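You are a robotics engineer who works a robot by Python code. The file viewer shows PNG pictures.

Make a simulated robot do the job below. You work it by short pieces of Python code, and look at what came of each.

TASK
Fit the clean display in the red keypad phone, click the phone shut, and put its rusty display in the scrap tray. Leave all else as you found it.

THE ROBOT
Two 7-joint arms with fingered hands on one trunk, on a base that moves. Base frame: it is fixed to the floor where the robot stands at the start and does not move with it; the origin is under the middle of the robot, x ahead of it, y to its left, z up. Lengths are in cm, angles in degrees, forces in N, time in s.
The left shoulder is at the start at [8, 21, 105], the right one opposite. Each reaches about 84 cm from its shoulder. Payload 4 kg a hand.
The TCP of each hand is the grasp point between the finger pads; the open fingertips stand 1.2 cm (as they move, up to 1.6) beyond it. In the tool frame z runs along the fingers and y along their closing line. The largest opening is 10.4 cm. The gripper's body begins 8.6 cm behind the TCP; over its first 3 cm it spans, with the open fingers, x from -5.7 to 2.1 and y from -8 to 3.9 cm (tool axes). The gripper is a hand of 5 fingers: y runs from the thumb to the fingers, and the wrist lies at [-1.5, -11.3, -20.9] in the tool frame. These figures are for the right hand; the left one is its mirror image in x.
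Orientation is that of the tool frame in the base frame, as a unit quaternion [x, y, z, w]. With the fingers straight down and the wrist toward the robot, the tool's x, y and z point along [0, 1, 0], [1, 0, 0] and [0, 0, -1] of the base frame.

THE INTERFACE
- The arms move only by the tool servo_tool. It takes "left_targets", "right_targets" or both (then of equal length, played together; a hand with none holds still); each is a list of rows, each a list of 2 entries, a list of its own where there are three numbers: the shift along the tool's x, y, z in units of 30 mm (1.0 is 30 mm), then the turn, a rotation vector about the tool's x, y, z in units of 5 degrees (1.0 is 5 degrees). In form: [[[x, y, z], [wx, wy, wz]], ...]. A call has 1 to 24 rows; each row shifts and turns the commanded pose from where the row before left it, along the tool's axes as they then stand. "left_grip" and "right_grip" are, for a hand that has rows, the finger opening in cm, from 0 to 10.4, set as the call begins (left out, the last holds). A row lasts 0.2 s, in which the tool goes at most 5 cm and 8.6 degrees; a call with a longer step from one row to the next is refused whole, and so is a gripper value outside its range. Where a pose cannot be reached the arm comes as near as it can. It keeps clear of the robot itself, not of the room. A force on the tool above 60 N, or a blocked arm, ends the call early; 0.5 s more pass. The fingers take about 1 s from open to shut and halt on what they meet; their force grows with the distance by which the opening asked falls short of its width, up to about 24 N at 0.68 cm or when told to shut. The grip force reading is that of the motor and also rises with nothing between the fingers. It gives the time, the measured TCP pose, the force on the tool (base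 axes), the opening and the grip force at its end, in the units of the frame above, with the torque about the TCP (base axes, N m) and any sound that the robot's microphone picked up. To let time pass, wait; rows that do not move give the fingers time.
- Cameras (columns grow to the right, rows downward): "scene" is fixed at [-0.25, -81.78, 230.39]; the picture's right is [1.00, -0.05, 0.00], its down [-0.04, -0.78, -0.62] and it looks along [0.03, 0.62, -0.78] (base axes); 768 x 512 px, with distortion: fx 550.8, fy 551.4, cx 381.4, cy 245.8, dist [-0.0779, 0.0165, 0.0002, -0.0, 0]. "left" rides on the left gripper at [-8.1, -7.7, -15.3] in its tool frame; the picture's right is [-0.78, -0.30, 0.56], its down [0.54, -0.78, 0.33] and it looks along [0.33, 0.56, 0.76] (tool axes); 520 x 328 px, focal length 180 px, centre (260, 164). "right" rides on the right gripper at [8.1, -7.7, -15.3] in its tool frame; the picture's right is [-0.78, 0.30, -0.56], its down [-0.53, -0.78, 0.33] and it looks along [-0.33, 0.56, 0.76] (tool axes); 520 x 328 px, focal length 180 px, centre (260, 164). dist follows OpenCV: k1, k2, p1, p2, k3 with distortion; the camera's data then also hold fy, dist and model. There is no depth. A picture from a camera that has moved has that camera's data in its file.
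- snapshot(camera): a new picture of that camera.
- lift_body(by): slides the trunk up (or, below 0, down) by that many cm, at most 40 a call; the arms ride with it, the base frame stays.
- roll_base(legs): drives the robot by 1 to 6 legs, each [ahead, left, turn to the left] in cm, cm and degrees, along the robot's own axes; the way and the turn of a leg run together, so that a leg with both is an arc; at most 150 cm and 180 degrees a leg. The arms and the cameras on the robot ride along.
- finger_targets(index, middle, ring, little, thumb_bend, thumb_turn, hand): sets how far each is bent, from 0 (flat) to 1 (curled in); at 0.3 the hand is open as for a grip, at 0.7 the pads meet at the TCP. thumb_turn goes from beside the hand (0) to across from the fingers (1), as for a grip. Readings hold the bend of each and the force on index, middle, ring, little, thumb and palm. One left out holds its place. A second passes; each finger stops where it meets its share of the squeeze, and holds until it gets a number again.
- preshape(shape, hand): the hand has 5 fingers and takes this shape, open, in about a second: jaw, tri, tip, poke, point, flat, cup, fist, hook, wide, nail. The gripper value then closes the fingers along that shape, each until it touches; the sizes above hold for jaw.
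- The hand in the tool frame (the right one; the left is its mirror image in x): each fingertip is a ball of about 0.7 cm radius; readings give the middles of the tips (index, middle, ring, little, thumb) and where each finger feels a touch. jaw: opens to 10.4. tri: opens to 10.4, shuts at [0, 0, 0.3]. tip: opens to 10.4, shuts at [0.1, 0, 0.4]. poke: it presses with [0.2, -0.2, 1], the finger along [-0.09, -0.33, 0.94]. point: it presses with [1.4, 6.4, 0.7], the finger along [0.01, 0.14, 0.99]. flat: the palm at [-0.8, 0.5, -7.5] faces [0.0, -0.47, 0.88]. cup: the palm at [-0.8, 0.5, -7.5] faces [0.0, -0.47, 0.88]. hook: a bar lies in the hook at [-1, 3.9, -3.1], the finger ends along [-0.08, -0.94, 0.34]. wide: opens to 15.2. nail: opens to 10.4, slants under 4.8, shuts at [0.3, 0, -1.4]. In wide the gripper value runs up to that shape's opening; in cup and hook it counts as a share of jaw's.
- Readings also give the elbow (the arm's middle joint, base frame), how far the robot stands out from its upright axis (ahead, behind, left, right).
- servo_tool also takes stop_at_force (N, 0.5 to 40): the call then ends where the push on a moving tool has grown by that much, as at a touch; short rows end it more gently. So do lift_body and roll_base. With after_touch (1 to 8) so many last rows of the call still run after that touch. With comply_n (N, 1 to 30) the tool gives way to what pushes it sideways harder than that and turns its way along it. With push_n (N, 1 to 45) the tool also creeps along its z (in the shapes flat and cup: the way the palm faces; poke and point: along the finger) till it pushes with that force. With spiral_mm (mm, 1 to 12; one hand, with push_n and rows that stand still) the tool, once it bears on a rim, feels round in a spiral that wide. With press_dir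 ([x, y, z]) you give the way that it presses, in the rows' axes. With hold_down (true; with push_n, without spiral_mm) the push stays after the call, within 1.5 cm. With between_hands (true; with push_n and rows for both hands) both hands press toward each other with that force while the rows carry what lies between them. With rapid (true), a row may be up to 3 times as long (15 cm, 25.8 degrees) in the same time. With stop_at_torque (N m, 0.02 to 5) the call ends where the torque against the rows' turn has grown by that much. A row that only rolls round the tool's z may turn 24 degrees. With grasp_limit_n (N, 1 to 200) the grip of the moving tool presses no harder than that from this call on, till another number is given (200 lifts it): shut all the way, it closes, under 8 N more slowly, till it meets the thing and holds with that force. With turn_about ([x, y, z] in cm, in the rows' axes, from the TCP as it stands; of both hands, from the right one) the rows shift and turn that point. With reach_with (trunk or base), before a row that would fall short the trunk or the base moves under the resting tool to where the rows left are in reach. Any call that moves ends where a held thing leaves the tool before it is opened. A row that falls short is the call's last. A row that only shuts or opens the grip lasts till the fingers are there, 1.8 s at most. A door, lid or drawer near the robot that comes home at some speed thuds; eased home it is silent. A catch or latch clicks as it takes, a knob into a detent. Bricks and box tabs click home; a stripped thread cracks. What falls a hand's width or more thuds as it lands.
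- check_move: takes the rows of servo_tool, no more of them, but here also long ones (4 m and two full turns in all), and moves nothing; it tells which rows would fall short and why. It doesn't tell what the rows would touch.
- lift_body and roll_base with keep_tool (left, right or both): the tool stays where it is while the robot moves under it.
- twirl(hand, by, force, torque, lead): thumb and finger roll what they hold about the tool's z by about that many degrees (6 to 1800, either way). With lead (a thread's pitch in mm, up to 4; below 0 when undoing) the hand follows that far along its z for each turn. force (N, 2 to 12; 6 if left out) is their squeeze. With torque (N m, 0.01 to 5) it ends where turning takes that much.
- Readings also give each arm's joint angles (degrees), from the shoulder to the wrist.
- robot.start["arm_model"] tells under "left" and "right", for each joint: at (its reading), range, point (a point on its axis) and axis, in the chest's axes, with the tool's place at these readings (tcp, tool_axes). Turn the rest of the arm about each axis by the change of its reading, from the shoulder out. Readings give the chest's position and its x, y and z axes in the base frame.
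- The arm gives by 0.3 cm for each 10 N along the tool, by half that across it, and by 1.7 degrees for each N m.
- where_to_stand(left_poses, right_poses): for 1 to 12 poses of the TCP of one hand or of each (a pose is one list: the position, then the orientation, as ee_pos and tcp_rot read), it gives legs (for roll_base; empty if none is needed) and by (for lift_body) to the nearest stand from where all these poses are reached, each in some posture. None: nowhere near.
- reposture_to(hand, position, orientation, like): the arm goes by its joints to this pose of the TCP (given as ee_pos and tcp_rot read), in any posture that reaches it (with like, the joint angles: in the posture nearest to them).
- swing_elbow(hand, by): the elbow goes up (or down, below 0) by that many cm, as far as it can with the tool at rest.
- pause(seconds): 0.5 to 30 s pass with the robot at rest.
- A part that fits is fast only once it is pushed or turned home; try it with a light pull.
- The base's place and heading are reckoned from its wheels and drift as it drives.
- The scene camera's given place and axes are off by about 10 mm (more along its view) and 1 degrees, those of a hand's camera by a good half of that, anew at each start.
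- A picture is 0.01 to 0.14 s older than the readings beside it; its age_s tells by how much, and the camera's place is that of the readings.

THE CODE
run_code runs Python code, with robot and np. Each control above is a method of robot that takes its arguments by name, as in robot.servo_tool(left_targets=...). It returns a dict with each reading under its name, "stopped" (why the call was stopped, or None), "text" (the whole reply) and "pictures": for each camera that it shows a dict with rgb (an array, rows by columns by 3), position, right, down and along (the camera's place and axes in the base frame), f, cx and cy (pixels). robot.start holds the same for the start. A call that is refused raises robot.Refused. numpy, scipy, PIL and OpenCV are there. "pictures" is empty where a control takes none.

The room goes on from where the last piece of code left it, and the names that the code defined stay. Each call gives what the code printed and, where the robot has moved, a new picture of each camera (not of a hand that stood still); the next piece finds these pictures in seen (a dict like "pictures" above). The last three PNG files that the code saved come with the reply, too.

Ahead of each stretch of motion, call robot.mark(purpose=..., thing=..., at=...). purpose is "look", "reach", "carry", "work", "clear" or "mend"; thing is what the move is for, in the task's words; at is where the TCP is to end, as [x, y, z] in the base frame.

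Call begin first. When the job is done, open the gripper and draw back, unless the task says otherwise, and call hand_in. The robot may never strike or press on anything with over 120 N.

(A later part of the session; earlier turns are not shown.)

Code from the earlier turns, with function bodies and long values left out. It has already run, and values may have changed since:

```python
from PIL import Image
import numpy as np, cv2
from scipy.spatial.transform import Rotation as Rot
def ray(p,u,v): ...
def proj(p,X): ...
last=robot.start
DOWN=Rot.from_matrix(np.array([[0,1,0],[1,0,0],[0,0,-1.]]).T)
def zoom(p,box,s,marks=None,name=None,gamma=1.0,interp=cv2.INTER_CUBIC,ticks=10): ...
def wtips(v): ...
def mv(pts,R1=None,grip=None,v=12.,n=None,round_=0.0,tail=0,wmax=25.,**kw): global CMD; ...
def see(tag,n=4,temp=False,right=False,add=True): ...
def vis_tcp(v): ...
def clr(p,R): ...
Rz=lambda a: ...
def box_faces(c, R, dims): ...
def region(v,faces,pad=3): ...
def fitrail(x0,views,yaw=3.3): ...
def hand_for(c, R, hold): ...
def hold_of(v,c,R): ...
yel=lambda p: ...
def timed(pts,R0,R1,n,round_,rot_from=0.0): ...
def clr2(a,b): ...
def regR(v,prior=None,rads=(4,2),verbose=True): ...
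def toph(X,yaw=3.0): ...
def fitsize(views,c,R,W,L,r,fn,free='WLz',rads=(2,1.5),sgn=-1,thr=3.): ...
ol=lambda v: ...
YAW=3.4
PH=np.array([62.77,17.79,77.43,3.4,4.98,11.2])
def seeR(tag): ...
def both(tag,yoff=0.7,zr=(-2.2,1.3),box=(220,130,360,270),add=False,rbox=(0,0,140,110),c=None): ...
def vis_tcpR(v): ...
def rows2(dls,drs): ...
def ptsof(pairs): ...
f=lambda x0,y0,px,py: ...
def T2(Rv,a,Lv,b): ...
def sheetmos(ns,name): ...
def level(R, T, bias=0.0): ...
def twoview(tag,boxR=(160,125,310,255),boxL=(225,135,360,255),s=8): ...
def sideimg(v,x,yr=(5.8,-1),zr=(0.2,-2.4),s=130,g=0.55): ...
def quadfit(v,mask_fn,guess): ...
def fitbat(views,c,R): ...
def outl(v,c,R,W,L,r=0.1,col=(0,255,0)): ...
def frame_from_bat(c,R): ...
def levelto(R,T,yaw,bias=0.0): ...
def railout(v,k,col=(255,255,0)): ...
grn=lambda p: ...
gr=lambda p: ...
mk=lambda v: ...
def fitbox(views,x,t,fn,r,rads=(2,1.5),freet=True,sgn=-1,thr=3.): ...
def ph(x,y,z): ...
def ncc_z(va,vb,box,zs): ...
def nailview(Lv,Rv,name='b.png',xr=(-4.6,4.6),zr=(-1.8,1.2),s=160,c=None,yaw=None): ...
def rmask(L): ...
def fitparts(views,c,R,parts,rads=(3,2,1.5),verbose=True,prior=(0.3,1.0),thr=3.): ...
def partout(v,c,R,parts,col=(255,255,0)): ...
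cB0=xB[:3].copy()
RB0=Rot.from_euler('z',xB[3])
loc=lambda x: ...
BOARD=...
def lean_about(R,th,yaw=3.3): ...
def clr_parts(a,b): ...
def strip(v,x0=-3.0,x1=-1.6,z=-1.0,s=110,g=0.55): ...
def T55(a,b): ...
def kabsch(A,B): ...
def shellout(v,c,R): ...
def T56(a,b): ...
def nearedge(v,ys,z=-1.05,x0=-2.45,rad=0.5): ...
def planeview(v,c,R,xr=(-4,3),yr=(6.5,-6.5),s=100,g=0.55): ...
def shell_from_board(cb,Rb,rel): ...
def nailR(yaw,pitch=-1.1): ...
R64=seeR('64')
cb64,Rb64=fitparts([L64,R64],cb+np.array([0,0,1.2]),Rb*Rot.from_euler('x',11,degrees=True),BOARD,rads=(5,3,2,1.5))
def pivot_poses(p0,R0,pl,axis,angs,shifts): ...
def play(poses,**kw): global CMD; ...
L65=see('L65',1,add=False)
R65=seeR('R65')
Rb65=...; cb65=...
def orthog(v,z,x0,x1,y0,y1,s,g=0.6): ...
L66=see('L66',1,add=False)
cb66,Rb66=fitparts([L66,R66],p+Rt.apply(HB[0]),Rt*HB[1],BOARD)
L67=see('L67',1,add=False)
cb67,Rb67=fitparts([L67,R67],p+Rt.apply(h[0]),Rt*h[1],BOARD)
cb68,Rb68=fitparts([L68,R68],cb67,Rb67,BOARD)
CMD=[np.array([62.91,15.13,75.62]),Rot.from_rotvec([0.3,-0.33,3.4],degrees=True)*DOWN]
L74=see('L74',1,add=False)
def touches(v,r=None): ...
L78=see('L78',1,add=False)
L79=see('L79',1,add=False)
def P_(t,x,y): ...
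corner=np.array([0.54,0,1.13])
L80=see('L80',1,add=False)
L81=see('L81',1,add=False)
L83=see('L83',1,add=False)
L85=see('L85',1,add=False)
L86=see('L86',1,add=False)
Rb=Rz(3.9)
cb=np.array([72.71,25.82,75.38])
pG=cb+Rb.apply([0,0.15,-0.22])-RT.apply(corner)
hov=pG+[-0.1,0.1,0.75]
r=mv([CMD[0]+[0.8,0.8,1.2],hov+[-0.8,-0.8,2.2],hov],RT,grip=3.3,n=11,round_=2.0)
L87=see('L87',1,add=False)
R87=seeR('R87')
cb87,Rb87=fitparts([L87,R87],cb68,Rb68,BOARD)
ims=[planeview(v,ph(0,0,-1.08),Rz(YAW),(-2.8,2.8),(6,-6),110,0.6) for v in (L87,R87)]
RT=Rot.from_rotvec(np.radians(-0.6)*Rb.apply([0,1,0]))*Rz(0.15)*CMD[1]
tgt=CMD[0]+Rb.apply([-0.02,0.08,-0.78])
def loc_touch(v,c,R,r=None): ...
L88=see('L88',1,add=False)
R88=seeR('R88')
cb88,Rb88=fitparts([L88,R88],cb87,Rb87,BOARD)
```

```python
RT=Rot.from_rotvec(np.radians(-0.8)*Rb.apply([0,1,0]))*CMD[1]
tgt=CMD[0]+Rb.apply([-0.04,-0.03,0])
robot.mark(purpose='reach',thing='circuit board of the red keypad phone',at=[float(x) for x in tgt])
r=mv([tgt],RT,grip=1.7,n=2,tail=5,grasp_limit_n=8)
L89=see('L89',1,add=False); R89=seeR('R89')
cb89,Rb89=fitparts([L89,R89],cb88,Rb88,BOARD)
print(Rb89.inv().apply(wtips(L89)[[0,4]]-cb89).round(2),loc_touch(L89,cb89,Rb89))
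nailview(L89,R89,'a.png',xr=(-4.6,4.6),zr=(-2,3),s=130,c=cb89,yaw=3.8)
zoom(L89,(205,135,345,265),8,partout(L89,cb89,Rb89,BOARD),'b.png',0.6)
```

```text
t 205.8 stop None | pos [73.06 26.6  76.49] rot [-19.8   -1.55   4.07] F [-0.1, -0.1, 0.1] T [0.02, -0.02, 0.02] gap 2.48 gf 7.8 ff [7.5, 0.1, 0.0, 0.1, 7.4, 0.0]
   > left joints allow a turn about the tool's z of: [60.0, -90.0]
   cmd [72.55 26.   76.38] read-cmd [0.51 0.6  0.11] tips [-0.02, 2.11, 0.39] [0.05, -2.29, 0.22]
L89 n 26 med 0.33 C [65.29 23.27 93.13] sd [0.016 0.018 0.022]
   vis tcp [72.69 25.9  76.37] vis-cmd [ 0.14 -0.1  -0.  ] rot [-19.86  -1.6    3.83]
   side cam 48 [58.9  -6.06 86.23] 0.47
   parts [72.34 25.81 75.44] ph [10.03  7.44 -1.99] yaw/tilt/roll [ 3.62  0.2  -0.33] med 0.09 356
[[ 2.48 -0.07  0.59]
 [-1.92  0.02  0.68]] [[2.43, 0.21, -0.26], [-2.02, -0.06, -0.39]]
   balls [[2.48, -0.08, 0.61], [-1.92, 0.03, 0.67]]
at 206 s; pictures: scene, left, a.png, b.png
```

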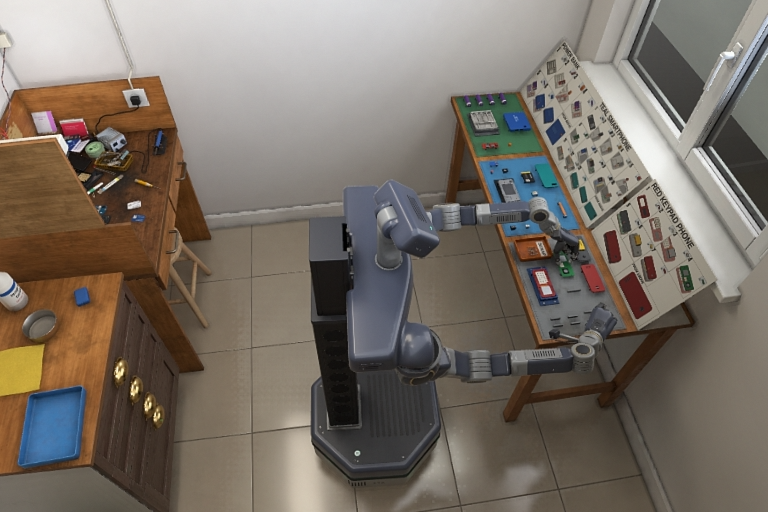

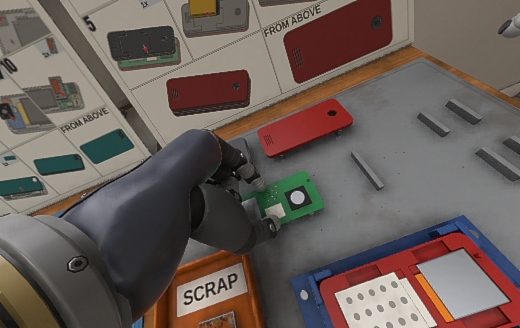

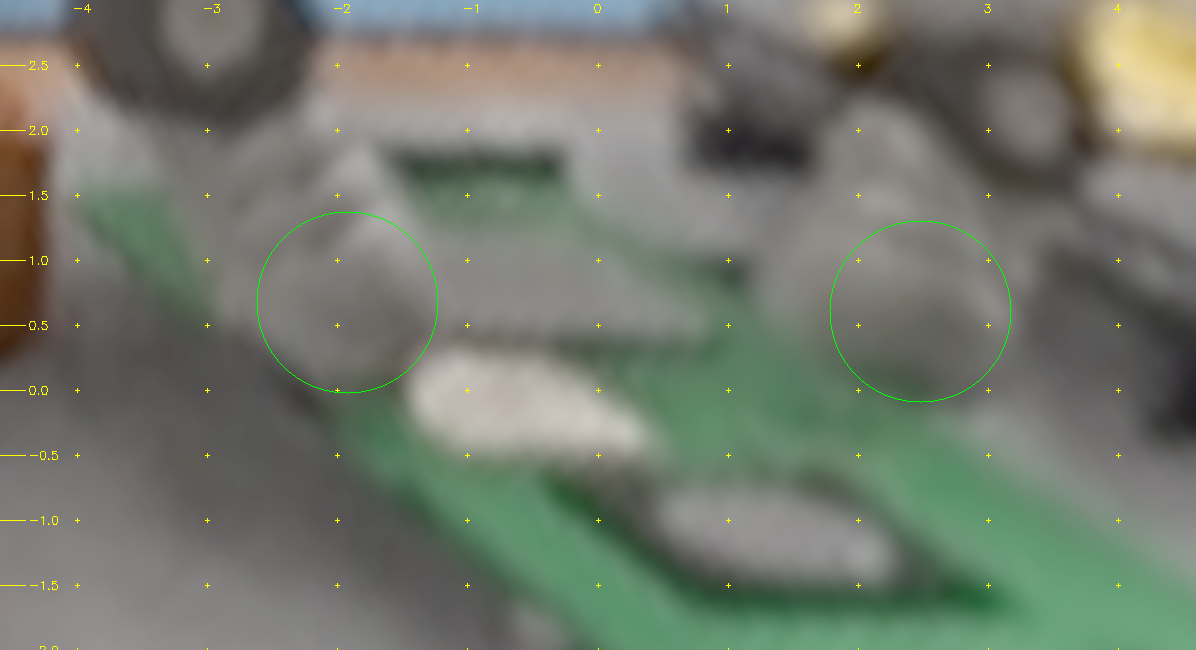

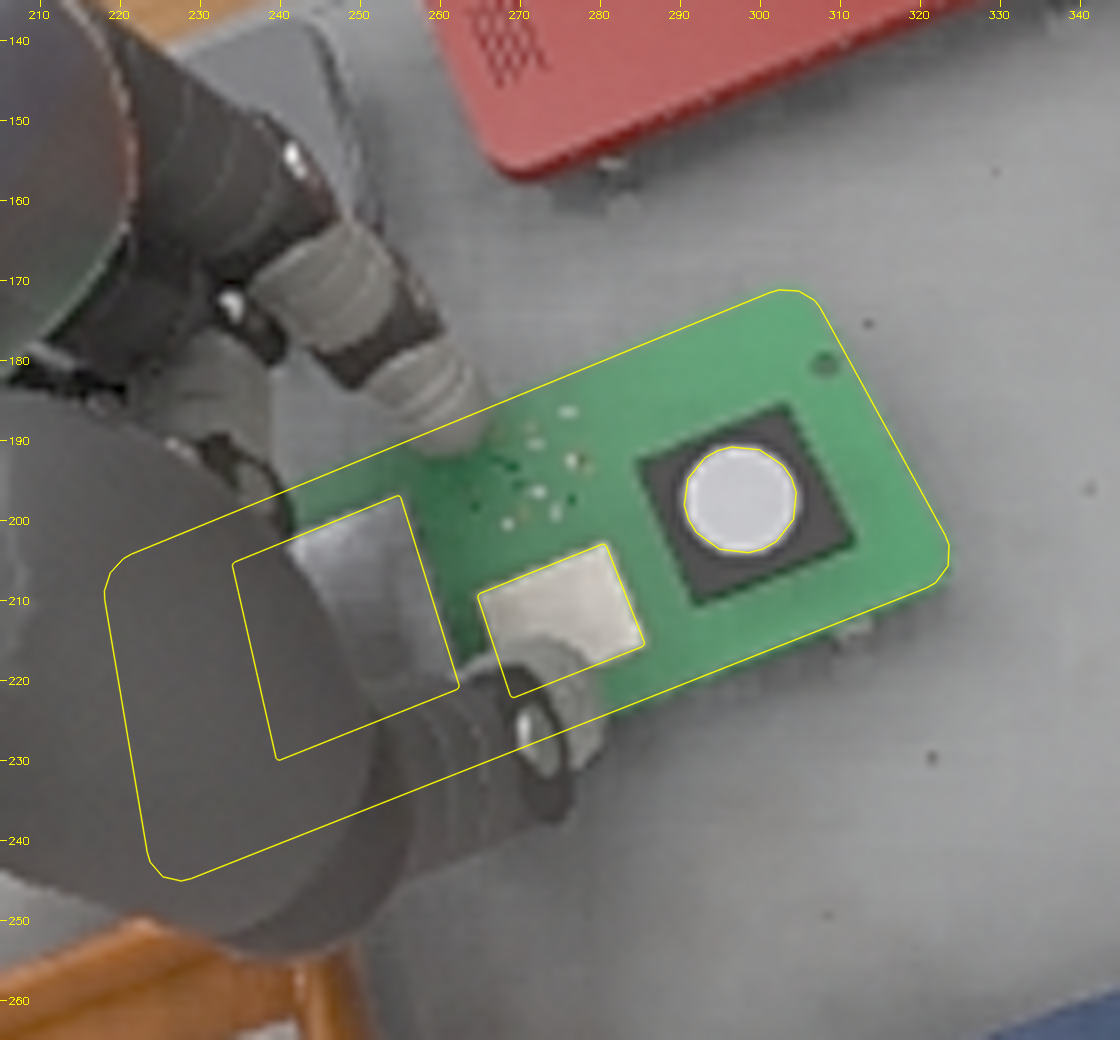

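```python
HB=hold_of(L89,cb89,Rb89)
cBs=ph(-0.03,-0.11,-0.85); RBs=Rz(3.35)
pS,RT=hand_for(cBs,RBs,HB); pS=pS-[0.03,-0.04,0]; RT=Rz(-0.3)*CMD[1]; print(pS.round(2))
hov=pS+[0,0,0.8]
robot.mark(purpose='carry',thing='circuit board of the red keypad phone',at=[float(x) for x in pS])
poses=timed([CMD[0],CMD[0]+[0,0,3.3],hov+[0.2,0.2,1.4],hov],CMD[1],RT,15,1.3,(0.15,0.85))
r=play(poses); print(r.get('left_touch'),r['left_fingertips'][0],r['left_fingertips'][4])
L90=see('L90',1,add=False); R90=seeR('R90')
p,Rt=vis_tcp(L90); cb90,Rb90=fitparts([L90,R90],p+Rt.apply(HB[0]),Rt*HB[1],BOARD)
print(Rb90.inv().apply(wtips(L90)[[0,4]]-cb90).round(2),loc_touch(L90,cb90,Rb90))
zoom(R90,(0,0,150,140),8,partout(R90,cb90,Rb90,BOARD),'a.png',0.6); zoom(L90,(205,135,355,265),8,partout(L90,cb90,Rb90,BOARD),'b.png',0.6)
```

```text
[63.08 17.81 77.51]
t 209.1 stop None | pos [63.58 18.49 78.36] rot [-19.72  -1.63   3.58] F [0.1, -0.4, -0.8] T [0.01, 0.02, 0.03] gap 2.48 gf 8.1 ff [7.4, 0.1, 0.0, 0.1, 8.5, 0.0]
   > left joints allow a turn about the tool's z of: [130.0, -150.0]
   cmd [63.08 17.81 78.31] read-cmd [0.5  0.68 0.05]
[[0.62, 2.07, 1.08], None, None, None, [0.25, -2.39, 1.13]] [-0.02, 2.11, 0.39] [-0.09, -2.22, 0.29]
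L90 n 69 med 0.5 C [55.79 15.17 95.16] sd [0.006 0.007 0.011]
   vis tcp [63.16 17.77 78.38] vis-cmd [ 0.08 -0.04  0.08] rot [-19.85  -1.36   3.59]
   side cam 51 [58.9  -6.07 86.23] 0.47
   parts [62.83 17.68 77.39] ph [ 0.06 -0.12 -0.04] yaw/tilt/roll [ 3.47 -2.49 -0.38] med 0.13 345
[[ 2.45 -0.1   0.64]
 [-1.88 -0.16  0.73]] [[2.42, 0.3, -0.21], [-2.04, -0.08, -0.17]]
at 209 s; pictures: scene, left, a.png, b.png
```

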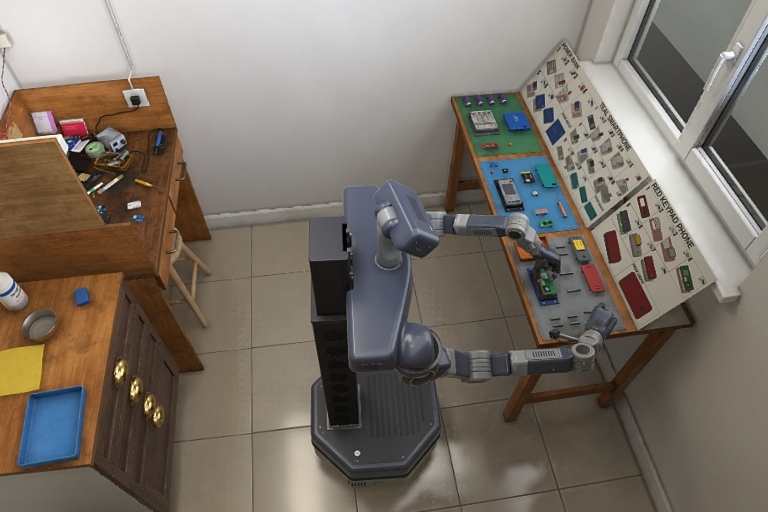

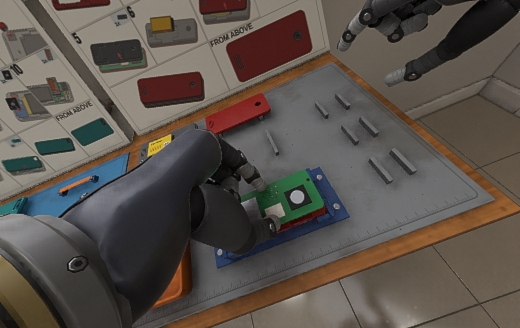

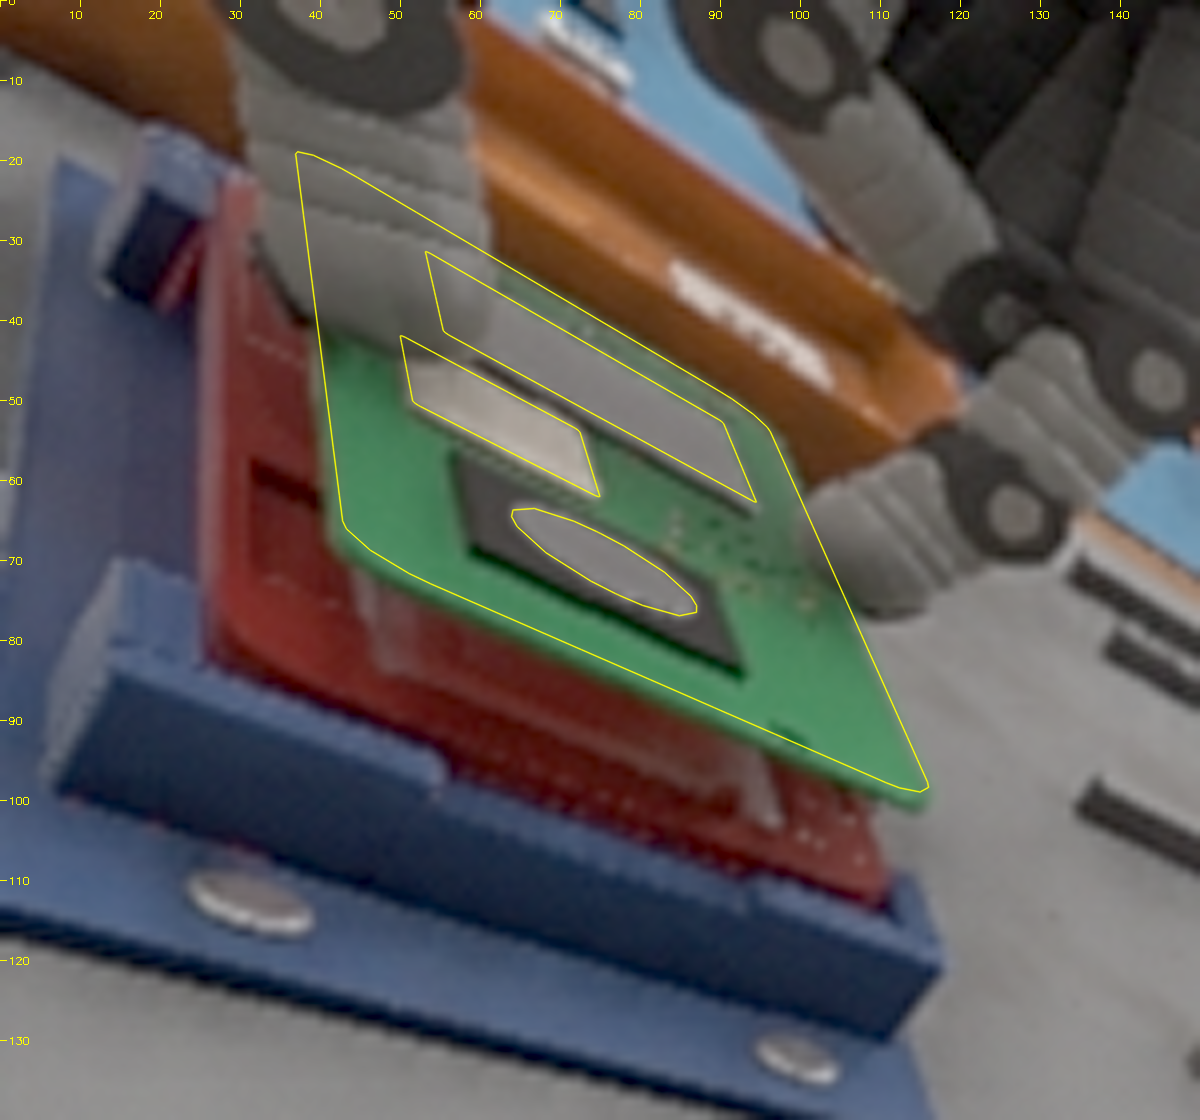

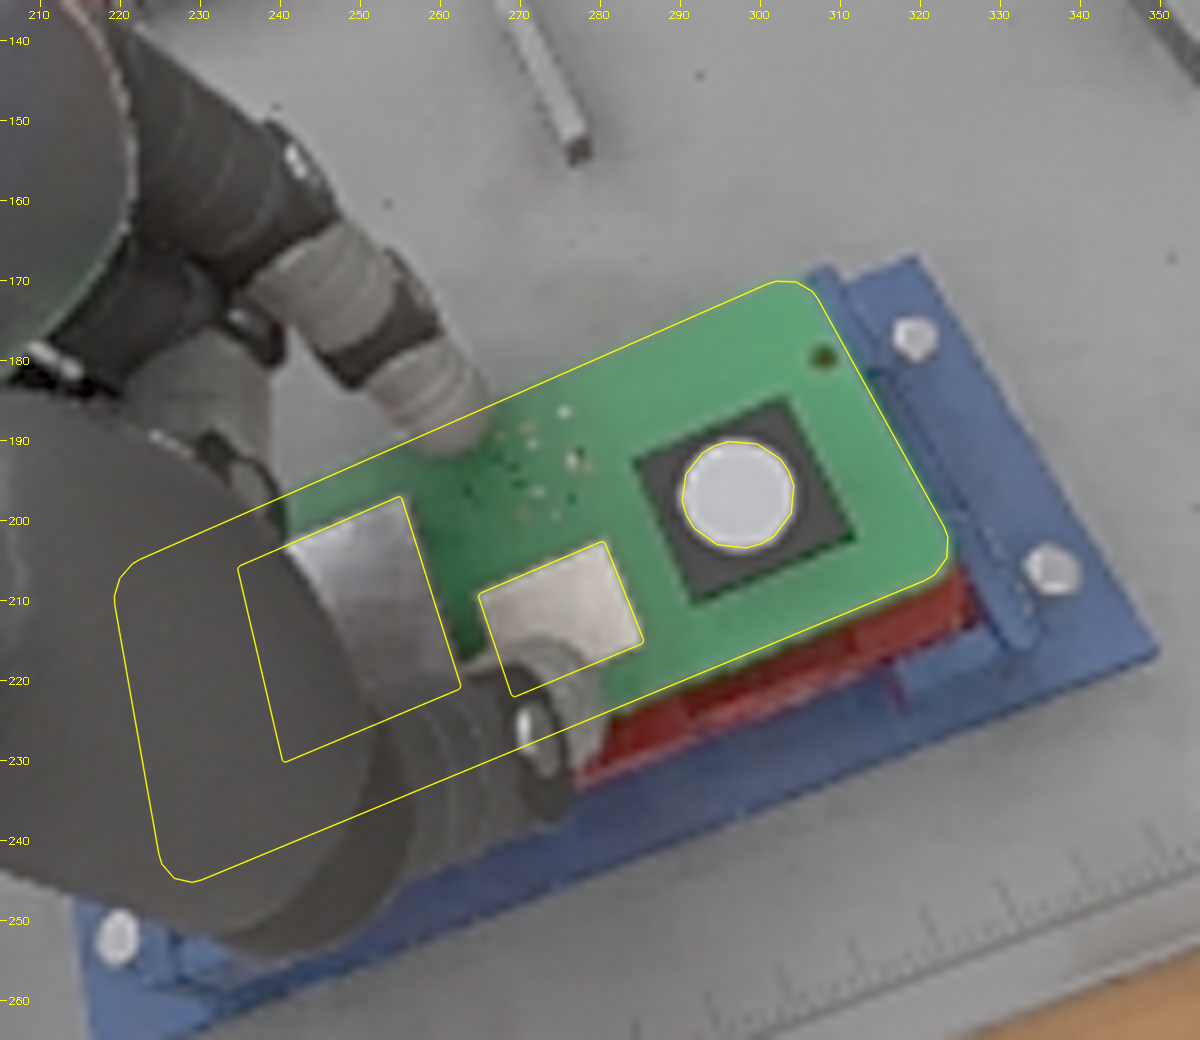

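```python
def bp(v,uv,c,R):
    o,d=ray(v,uv[0],uv[1]); n=R.apply([0,0,1]); X=o+d*((c-o)@n)/(d@n); return R.inv().apply(X-c)
def blob(v,u0,rad=3.2,fn=None):
    im=v['rgb'].astype(float); g=im[...,1] if fn is None else fn(im)
    u=np.array(u0,float)
    for it in range(4):
        Y,X=np.mgrid[0:328,0:520]+0.5; d=np.hypot(X-u[0],Y-u[1]); bg=np.median(g[(d>rad-0.8)&(d<rad+0.3)]); w=np.clip(bg-g,0,None)*(d<rad-0.6)
        u=np.array([(w*X).sum(),(w*Y).sum()])/w.sum()
    return u
for v,c,R in ((L65,cb65,Rb65),(L66,cb66,Rb66),(L67,cb67,Rb67),(L87,cb87,Rb87),(L89,cb89,Rb89),(L90,cb90,Rb90)):
    u=blob(v,proj(v,(c+R.apply([1.0,-4.95,0]))[None])[0]); print(v['tag'],u.round(1),bp(v,u,c,R).round(2))
ims=[planeview(v,ph(0,0,-1.08),Rz(YAW),(0,2.6),(-4,-6.2),200,0.6) for v in (L81,L80,L85,L86)]
ims2=[planeview(v,ph(0,0,-1.08),Rz(YAW),(0,2.6),(-4,-6.2),200,0.6) for v in (L74,L78,R87,R88)]
Image.fromarray(np.vstack([np.hstack(ims),np.hstack(ims2)])).save('a.png')
ims=[planeview(v,ph(0,0,-1.08),Rz(YAW),(-2.8,0),(6.4,4),200,0.6) for v in (L79,L83,R87,R88)]
ims2=[planeview(v,c,R,(-2.8,0),(6.4,4),200,0.6) for v,c,R in ((L79,cb68,Rb68),(R65,cb65,Rb65),(R90,cb90,Rb90),(R64,cb64,Rb64))]
Image.fromarray(np.vstack([np.hstack(ims),np.hstack(ims2)])).save('b.png')
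print(toph(cB0,YAW),RB0.as_euler('ZXY',degrees=True))
```

```text
L65 [299.2 167.9] [ 0.89 -5.02 -0.  ]
L66 [299.4 168.2] [ 0.92 -5.03  0.  ]
L67 [299.4 168.2] [ 0.89 -5.02 -0.  ]
L87 [305.8 181.6] [ 0.91 -5.02  0.  ]
L89 [308.4 180.6] [ 0.92 -5.03  0.  ]
L90 [308.  179.8] [ 0.9  -5.01  0.  ]
[-0.04 -0.11 -0.83] [3.27116628 0.         0.        ]
at 209 s; pictures: a.png, b.png
```

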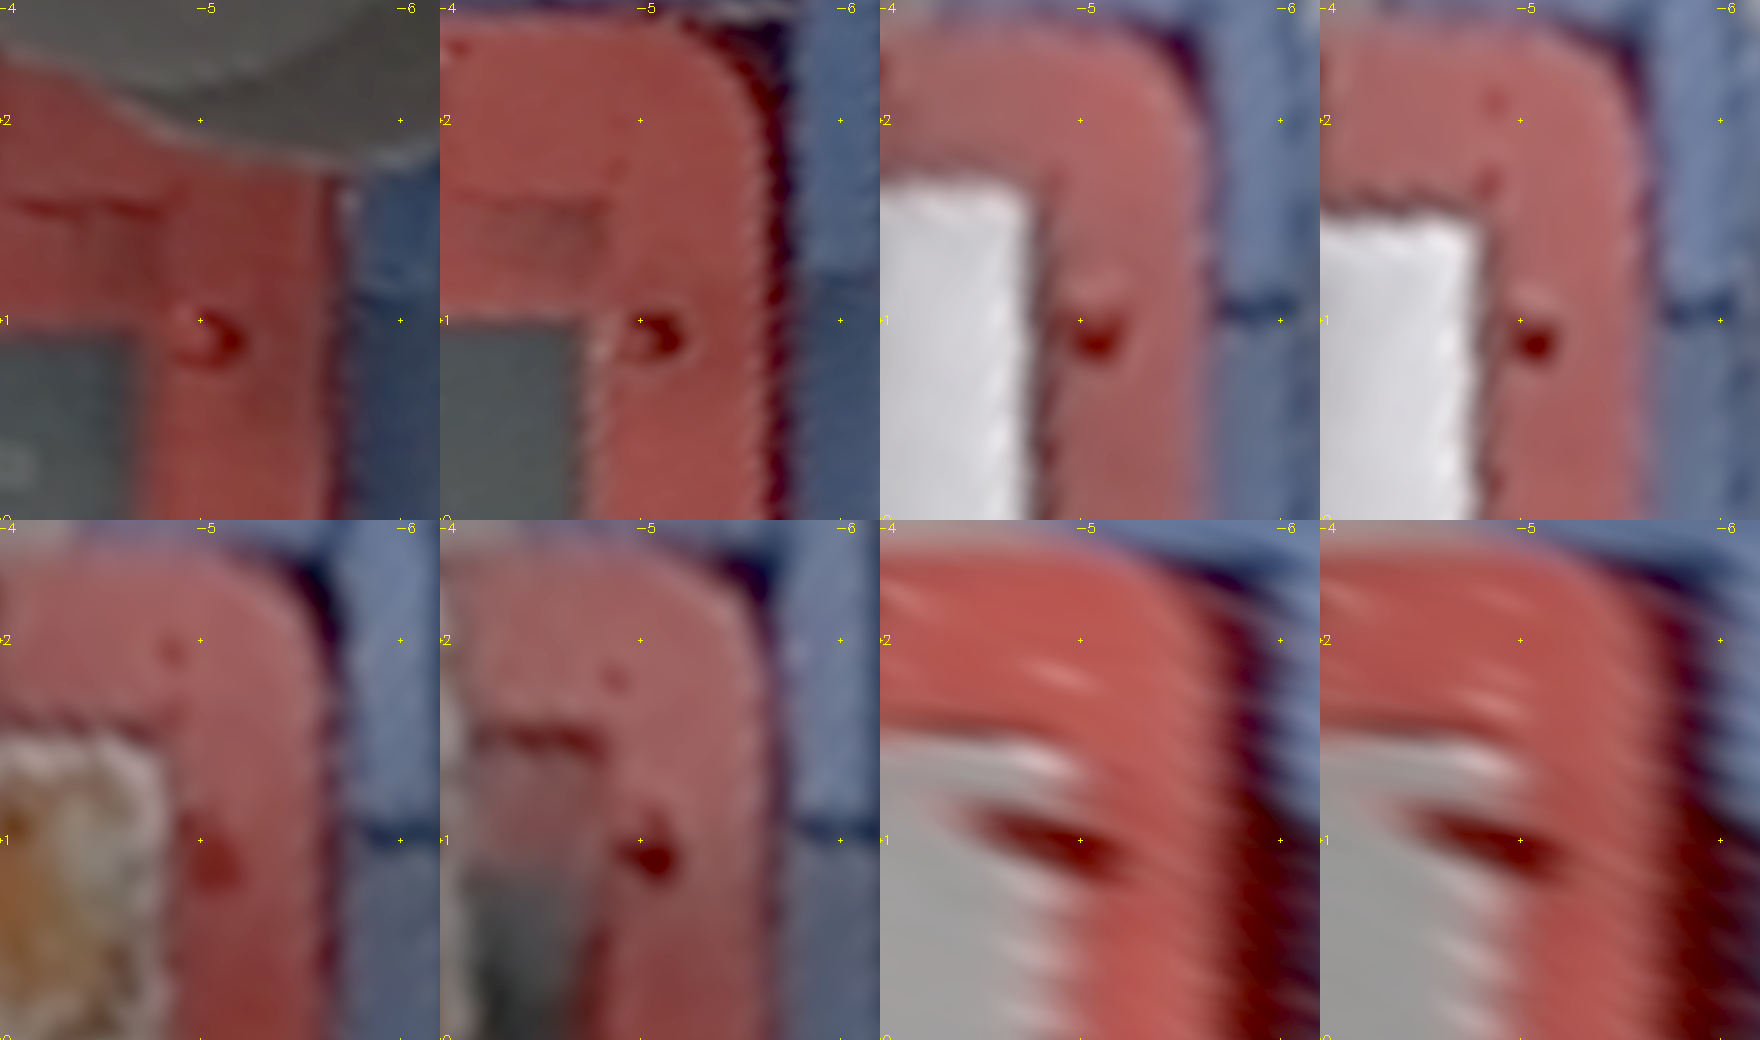

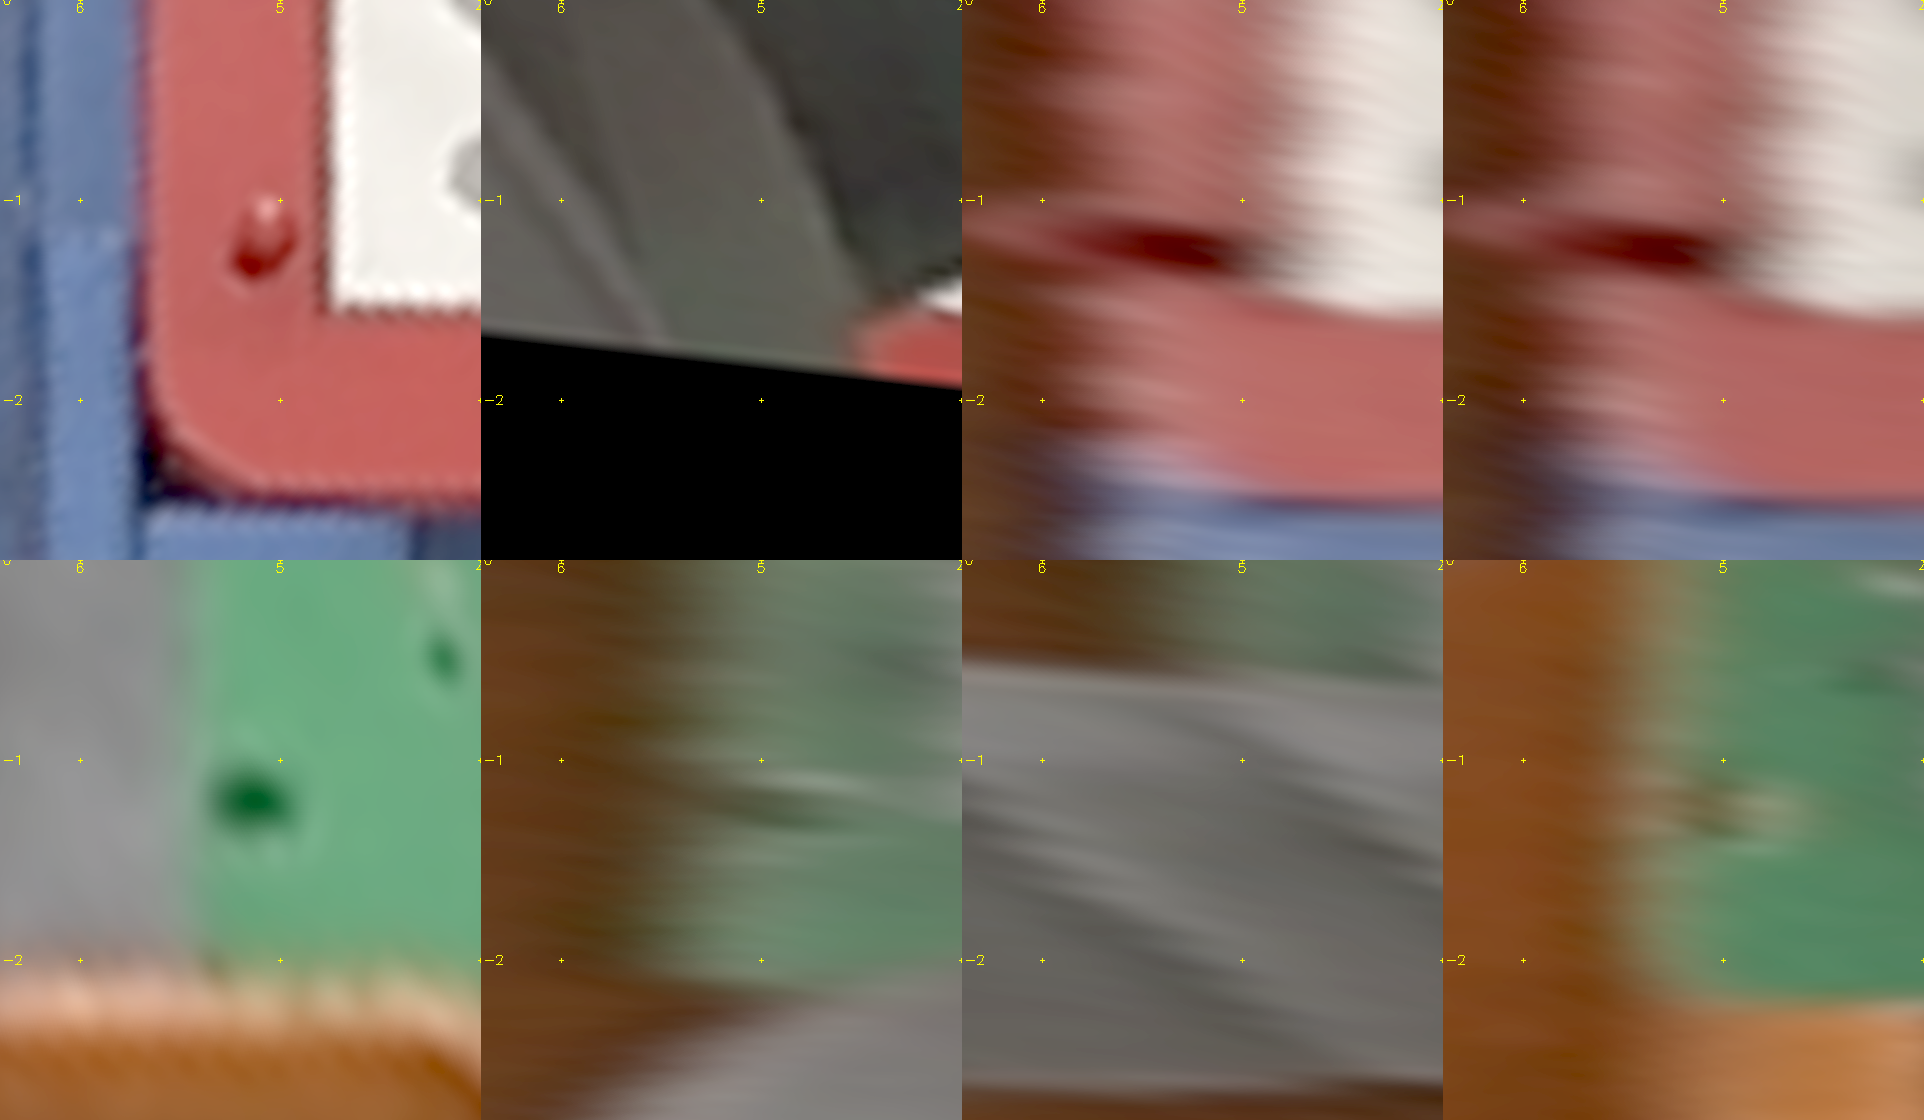

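```python
def move_part(c,R,c_t,R_t):
    # hand command that takes a held part from (c,R) to (c_t,R_t)
    dR=R_t*R.inv(); return np.array(c_t)+dR.apply(CMD[0]-c),dR*CMD[1]
HOLES=np.array([[0.905,-5.02,0],[-1.25,5.02,0]])
Rt_=Rot.from_euler('ZXY',[3.4,0,-0.3],degrees=True)
tgt,RT=move_part(cb90,Rb90,ph(0.005,-0.06,-0.44),Rt_)
robot.mark(purpose='carry',thing='circuit board of the red keypad phone',at=[float(x) for x in tgt-[0,0,0.4]])
r=mv([tgt],RT,n=4)
L91=see('L91',1,add=False); R91=seeR('R91')
cb91,Rb91=fitparts([L91,R91],ph(0.005,-0.06,-0.44),Rt_,BOARD); print(toph(cb91+Rb91.apply(HOLES),YAW))
zoom(R91,(0,0,150,140),8,partout(R91,cb91,Rb91,BOARD),'a.png',0.6); zoom(L91,(265,155,345,235),13,partout(L91,cb91,Rb91,BOARD),'b.png',0.6)
```

```text
t 210.2 stop None | pos [63.6  18.29 78.05] rot [-17.49  -1.71   3.66] F [-0.5, -0.4, -0.3] T [-0.02, -0.01, -0.01] gap 2.48 gf 7.7 ff [7.4, 0.0, 0.0, 0.1, 8.5, 0.0]
   > left joints allow a turn about the tool's z of: [130.0, -150.0]
   cmd [63.03 17.82 77.91] read-cmd [0.57 0.47 0.14] tips [-0.02, 2.11, 0.39] [-0.09, -2.22, 0.29]
L91 n 68 med 0.45 C [55.76 14.43 94.66] sd [0.006 0.006 0.01 ]
   vis tcp [63.12 17.72 78.  ] vis-cmd [ 0.09 -0.1   0.08] rot [-17.51  -1.43   3.65]
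   side cam 51 [58.9  -6.08 86.22] 0.52
   parts [62.8  17.68 76.99] ph [ 0.02 -0.12 -0.44] yaw/tilt/roll [ 3.4  -0.34 -0.45] med 0.16 365
[[ 0.93 -5.14 -0.4 ]
 [-1.23  4.9  -0.48]]
at 210 s; pictures: scene, left, a.png, b.png
```

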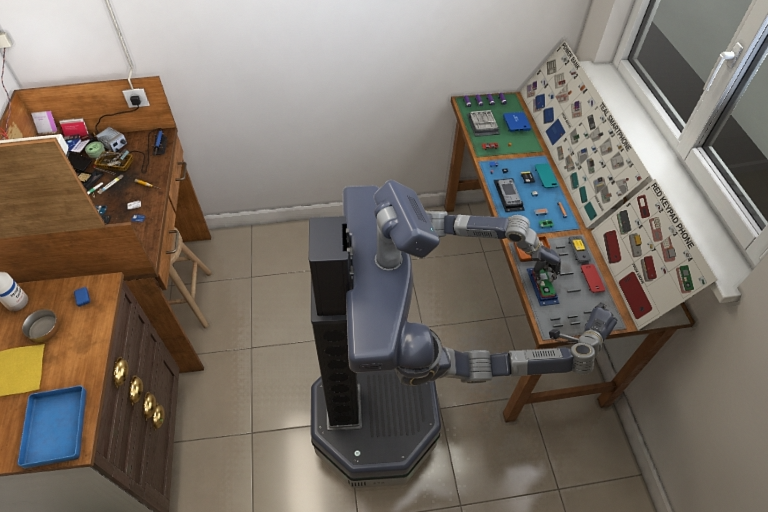

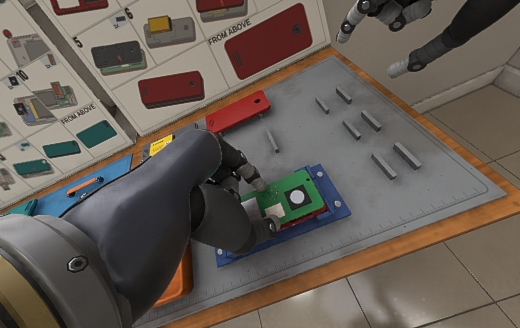

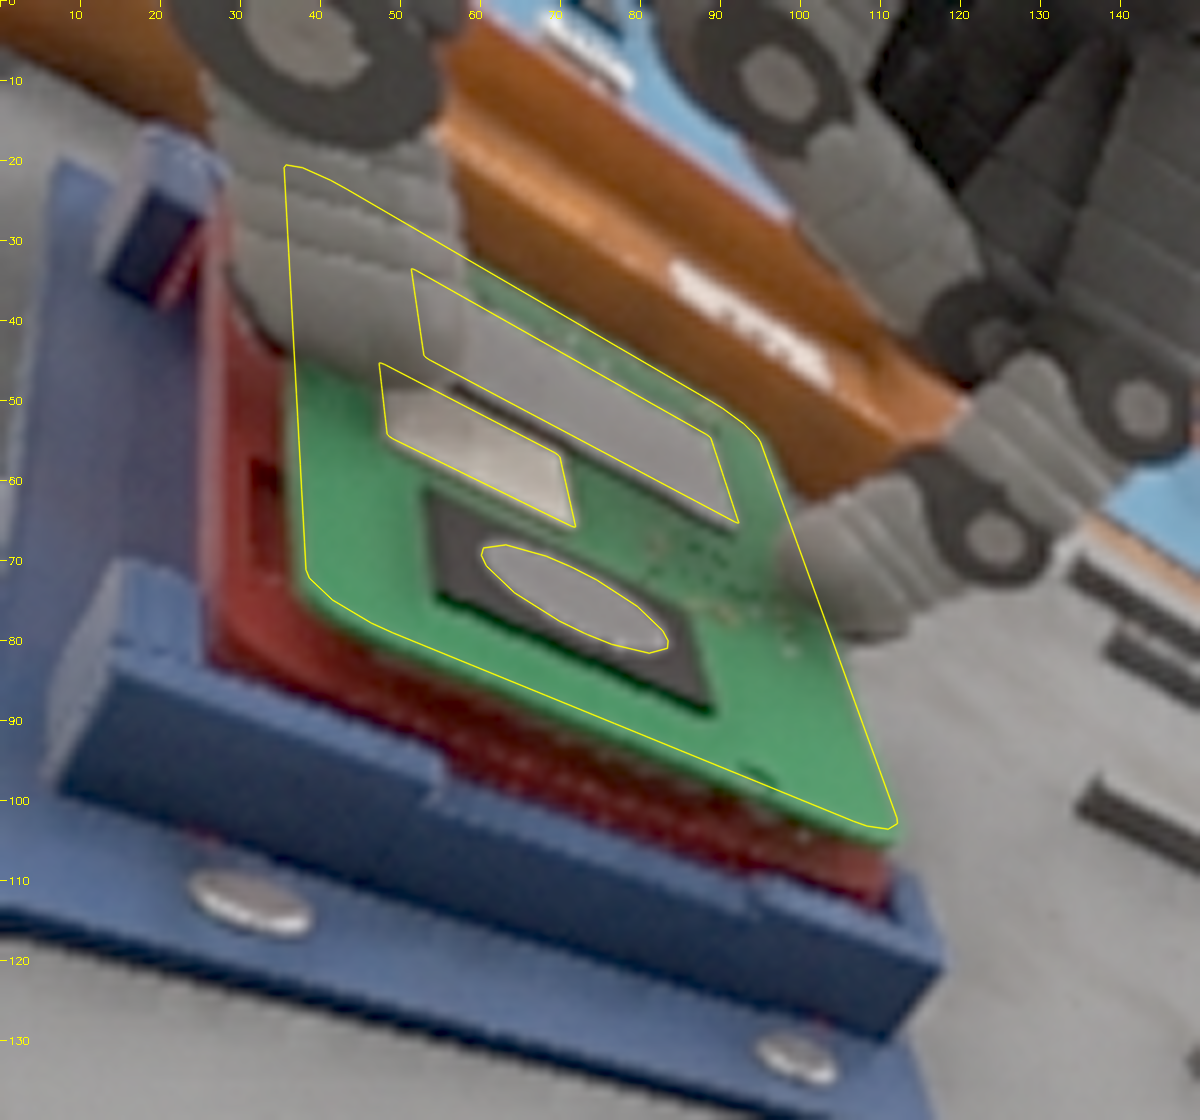

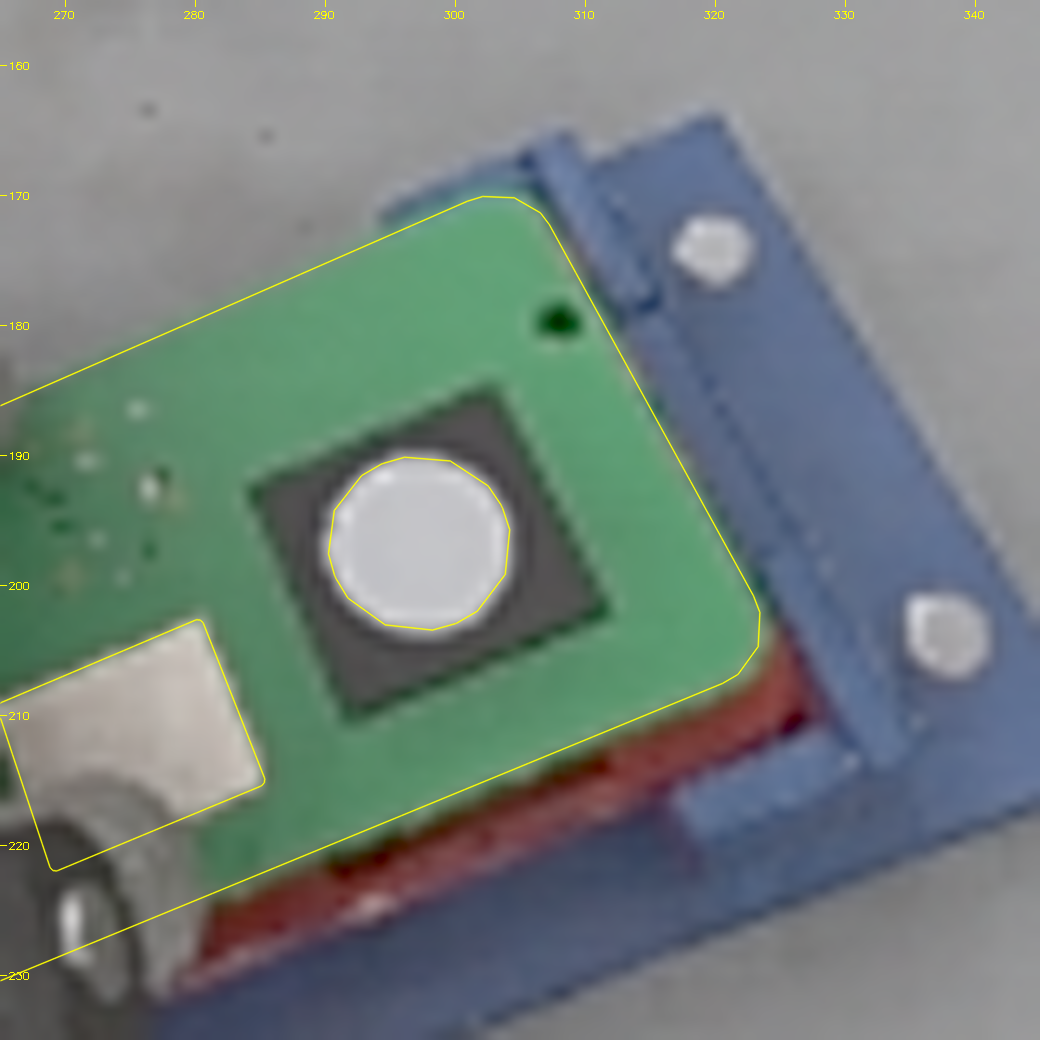

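```python
tgt=CMD[0]+Rz(YAW).apply([-0.02,0.06,-0.42])
robot.mark(purpose='carry',thing='circuit board of the red keypad phone',at=[float(x) for x in tgt])
r=mv([CMD[0]+Rz(YAW).apply([-0.02,0.06,-0.05]),tgt],Rot.from_euler('x',0.2,degrees=True)*CMD[1],n=5)
L92=see('L92',1,add=False); R92=seeR('R92')
cb92,Rb92=fitparts([L92,R92],ph(0.005,-0.06,-0.8),Rt_,BOARD); print(toph(cb92+Rb92.apply(HOLES),YAW),loc_touch(L92,PH[:3],Rz(YAW)))
zoom(R92,(0,0,150,140),8,None,'a.png',0.6); zoom(L92,(265,155,345,235),13,None,'b.png',0.6)
```

```text
t 211.3 stop None | pos [63.58 18.26 77.69] rot [-16.84  -1.71   3.58] F [0.1, 0.7, 2.0] T [0.0, 0.01, -0.01] gap 2.48 gf 7.8 ff [7.7, 0.1, 0.0, 0.0, 8.7, 0.0]
   > left joints allow a turn about the tool's z of: [130.0, -150.0]
   cmd [63.01 17.88 77.49] read-cmd [0.57 0.38 0.2 ] tips [-0.02, 2.11, 0.39] [-0.09, -2.22, 0.29]
L92 n 68 med 0.42 C [55.7  14.38 94.28] sd [0.006 0.006 0.01 ]
   vis tcp [63.08 17.81 77.66] vis-cmd [ 0.08 -0.07  0.17] rot [-16.99  -1.51   3.59]
   side cam 51 [58.88 -6.08 86.25] 0.46
   parts [62.76 17.77 76.68] ph [-0.01 -0.02 -0.75] yaw/tilt/roll [ 3.48  0.13 -0.27] med 0.12 357
[[ 0.9  -5.04 -0.75]
 [-1.27  4.99 -0.74]] [[2.42, 0.15, -0.94], [-2.1, -0.22, -0.86]]
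at 211 s; pictures: scene, left, a.png, b.png
```

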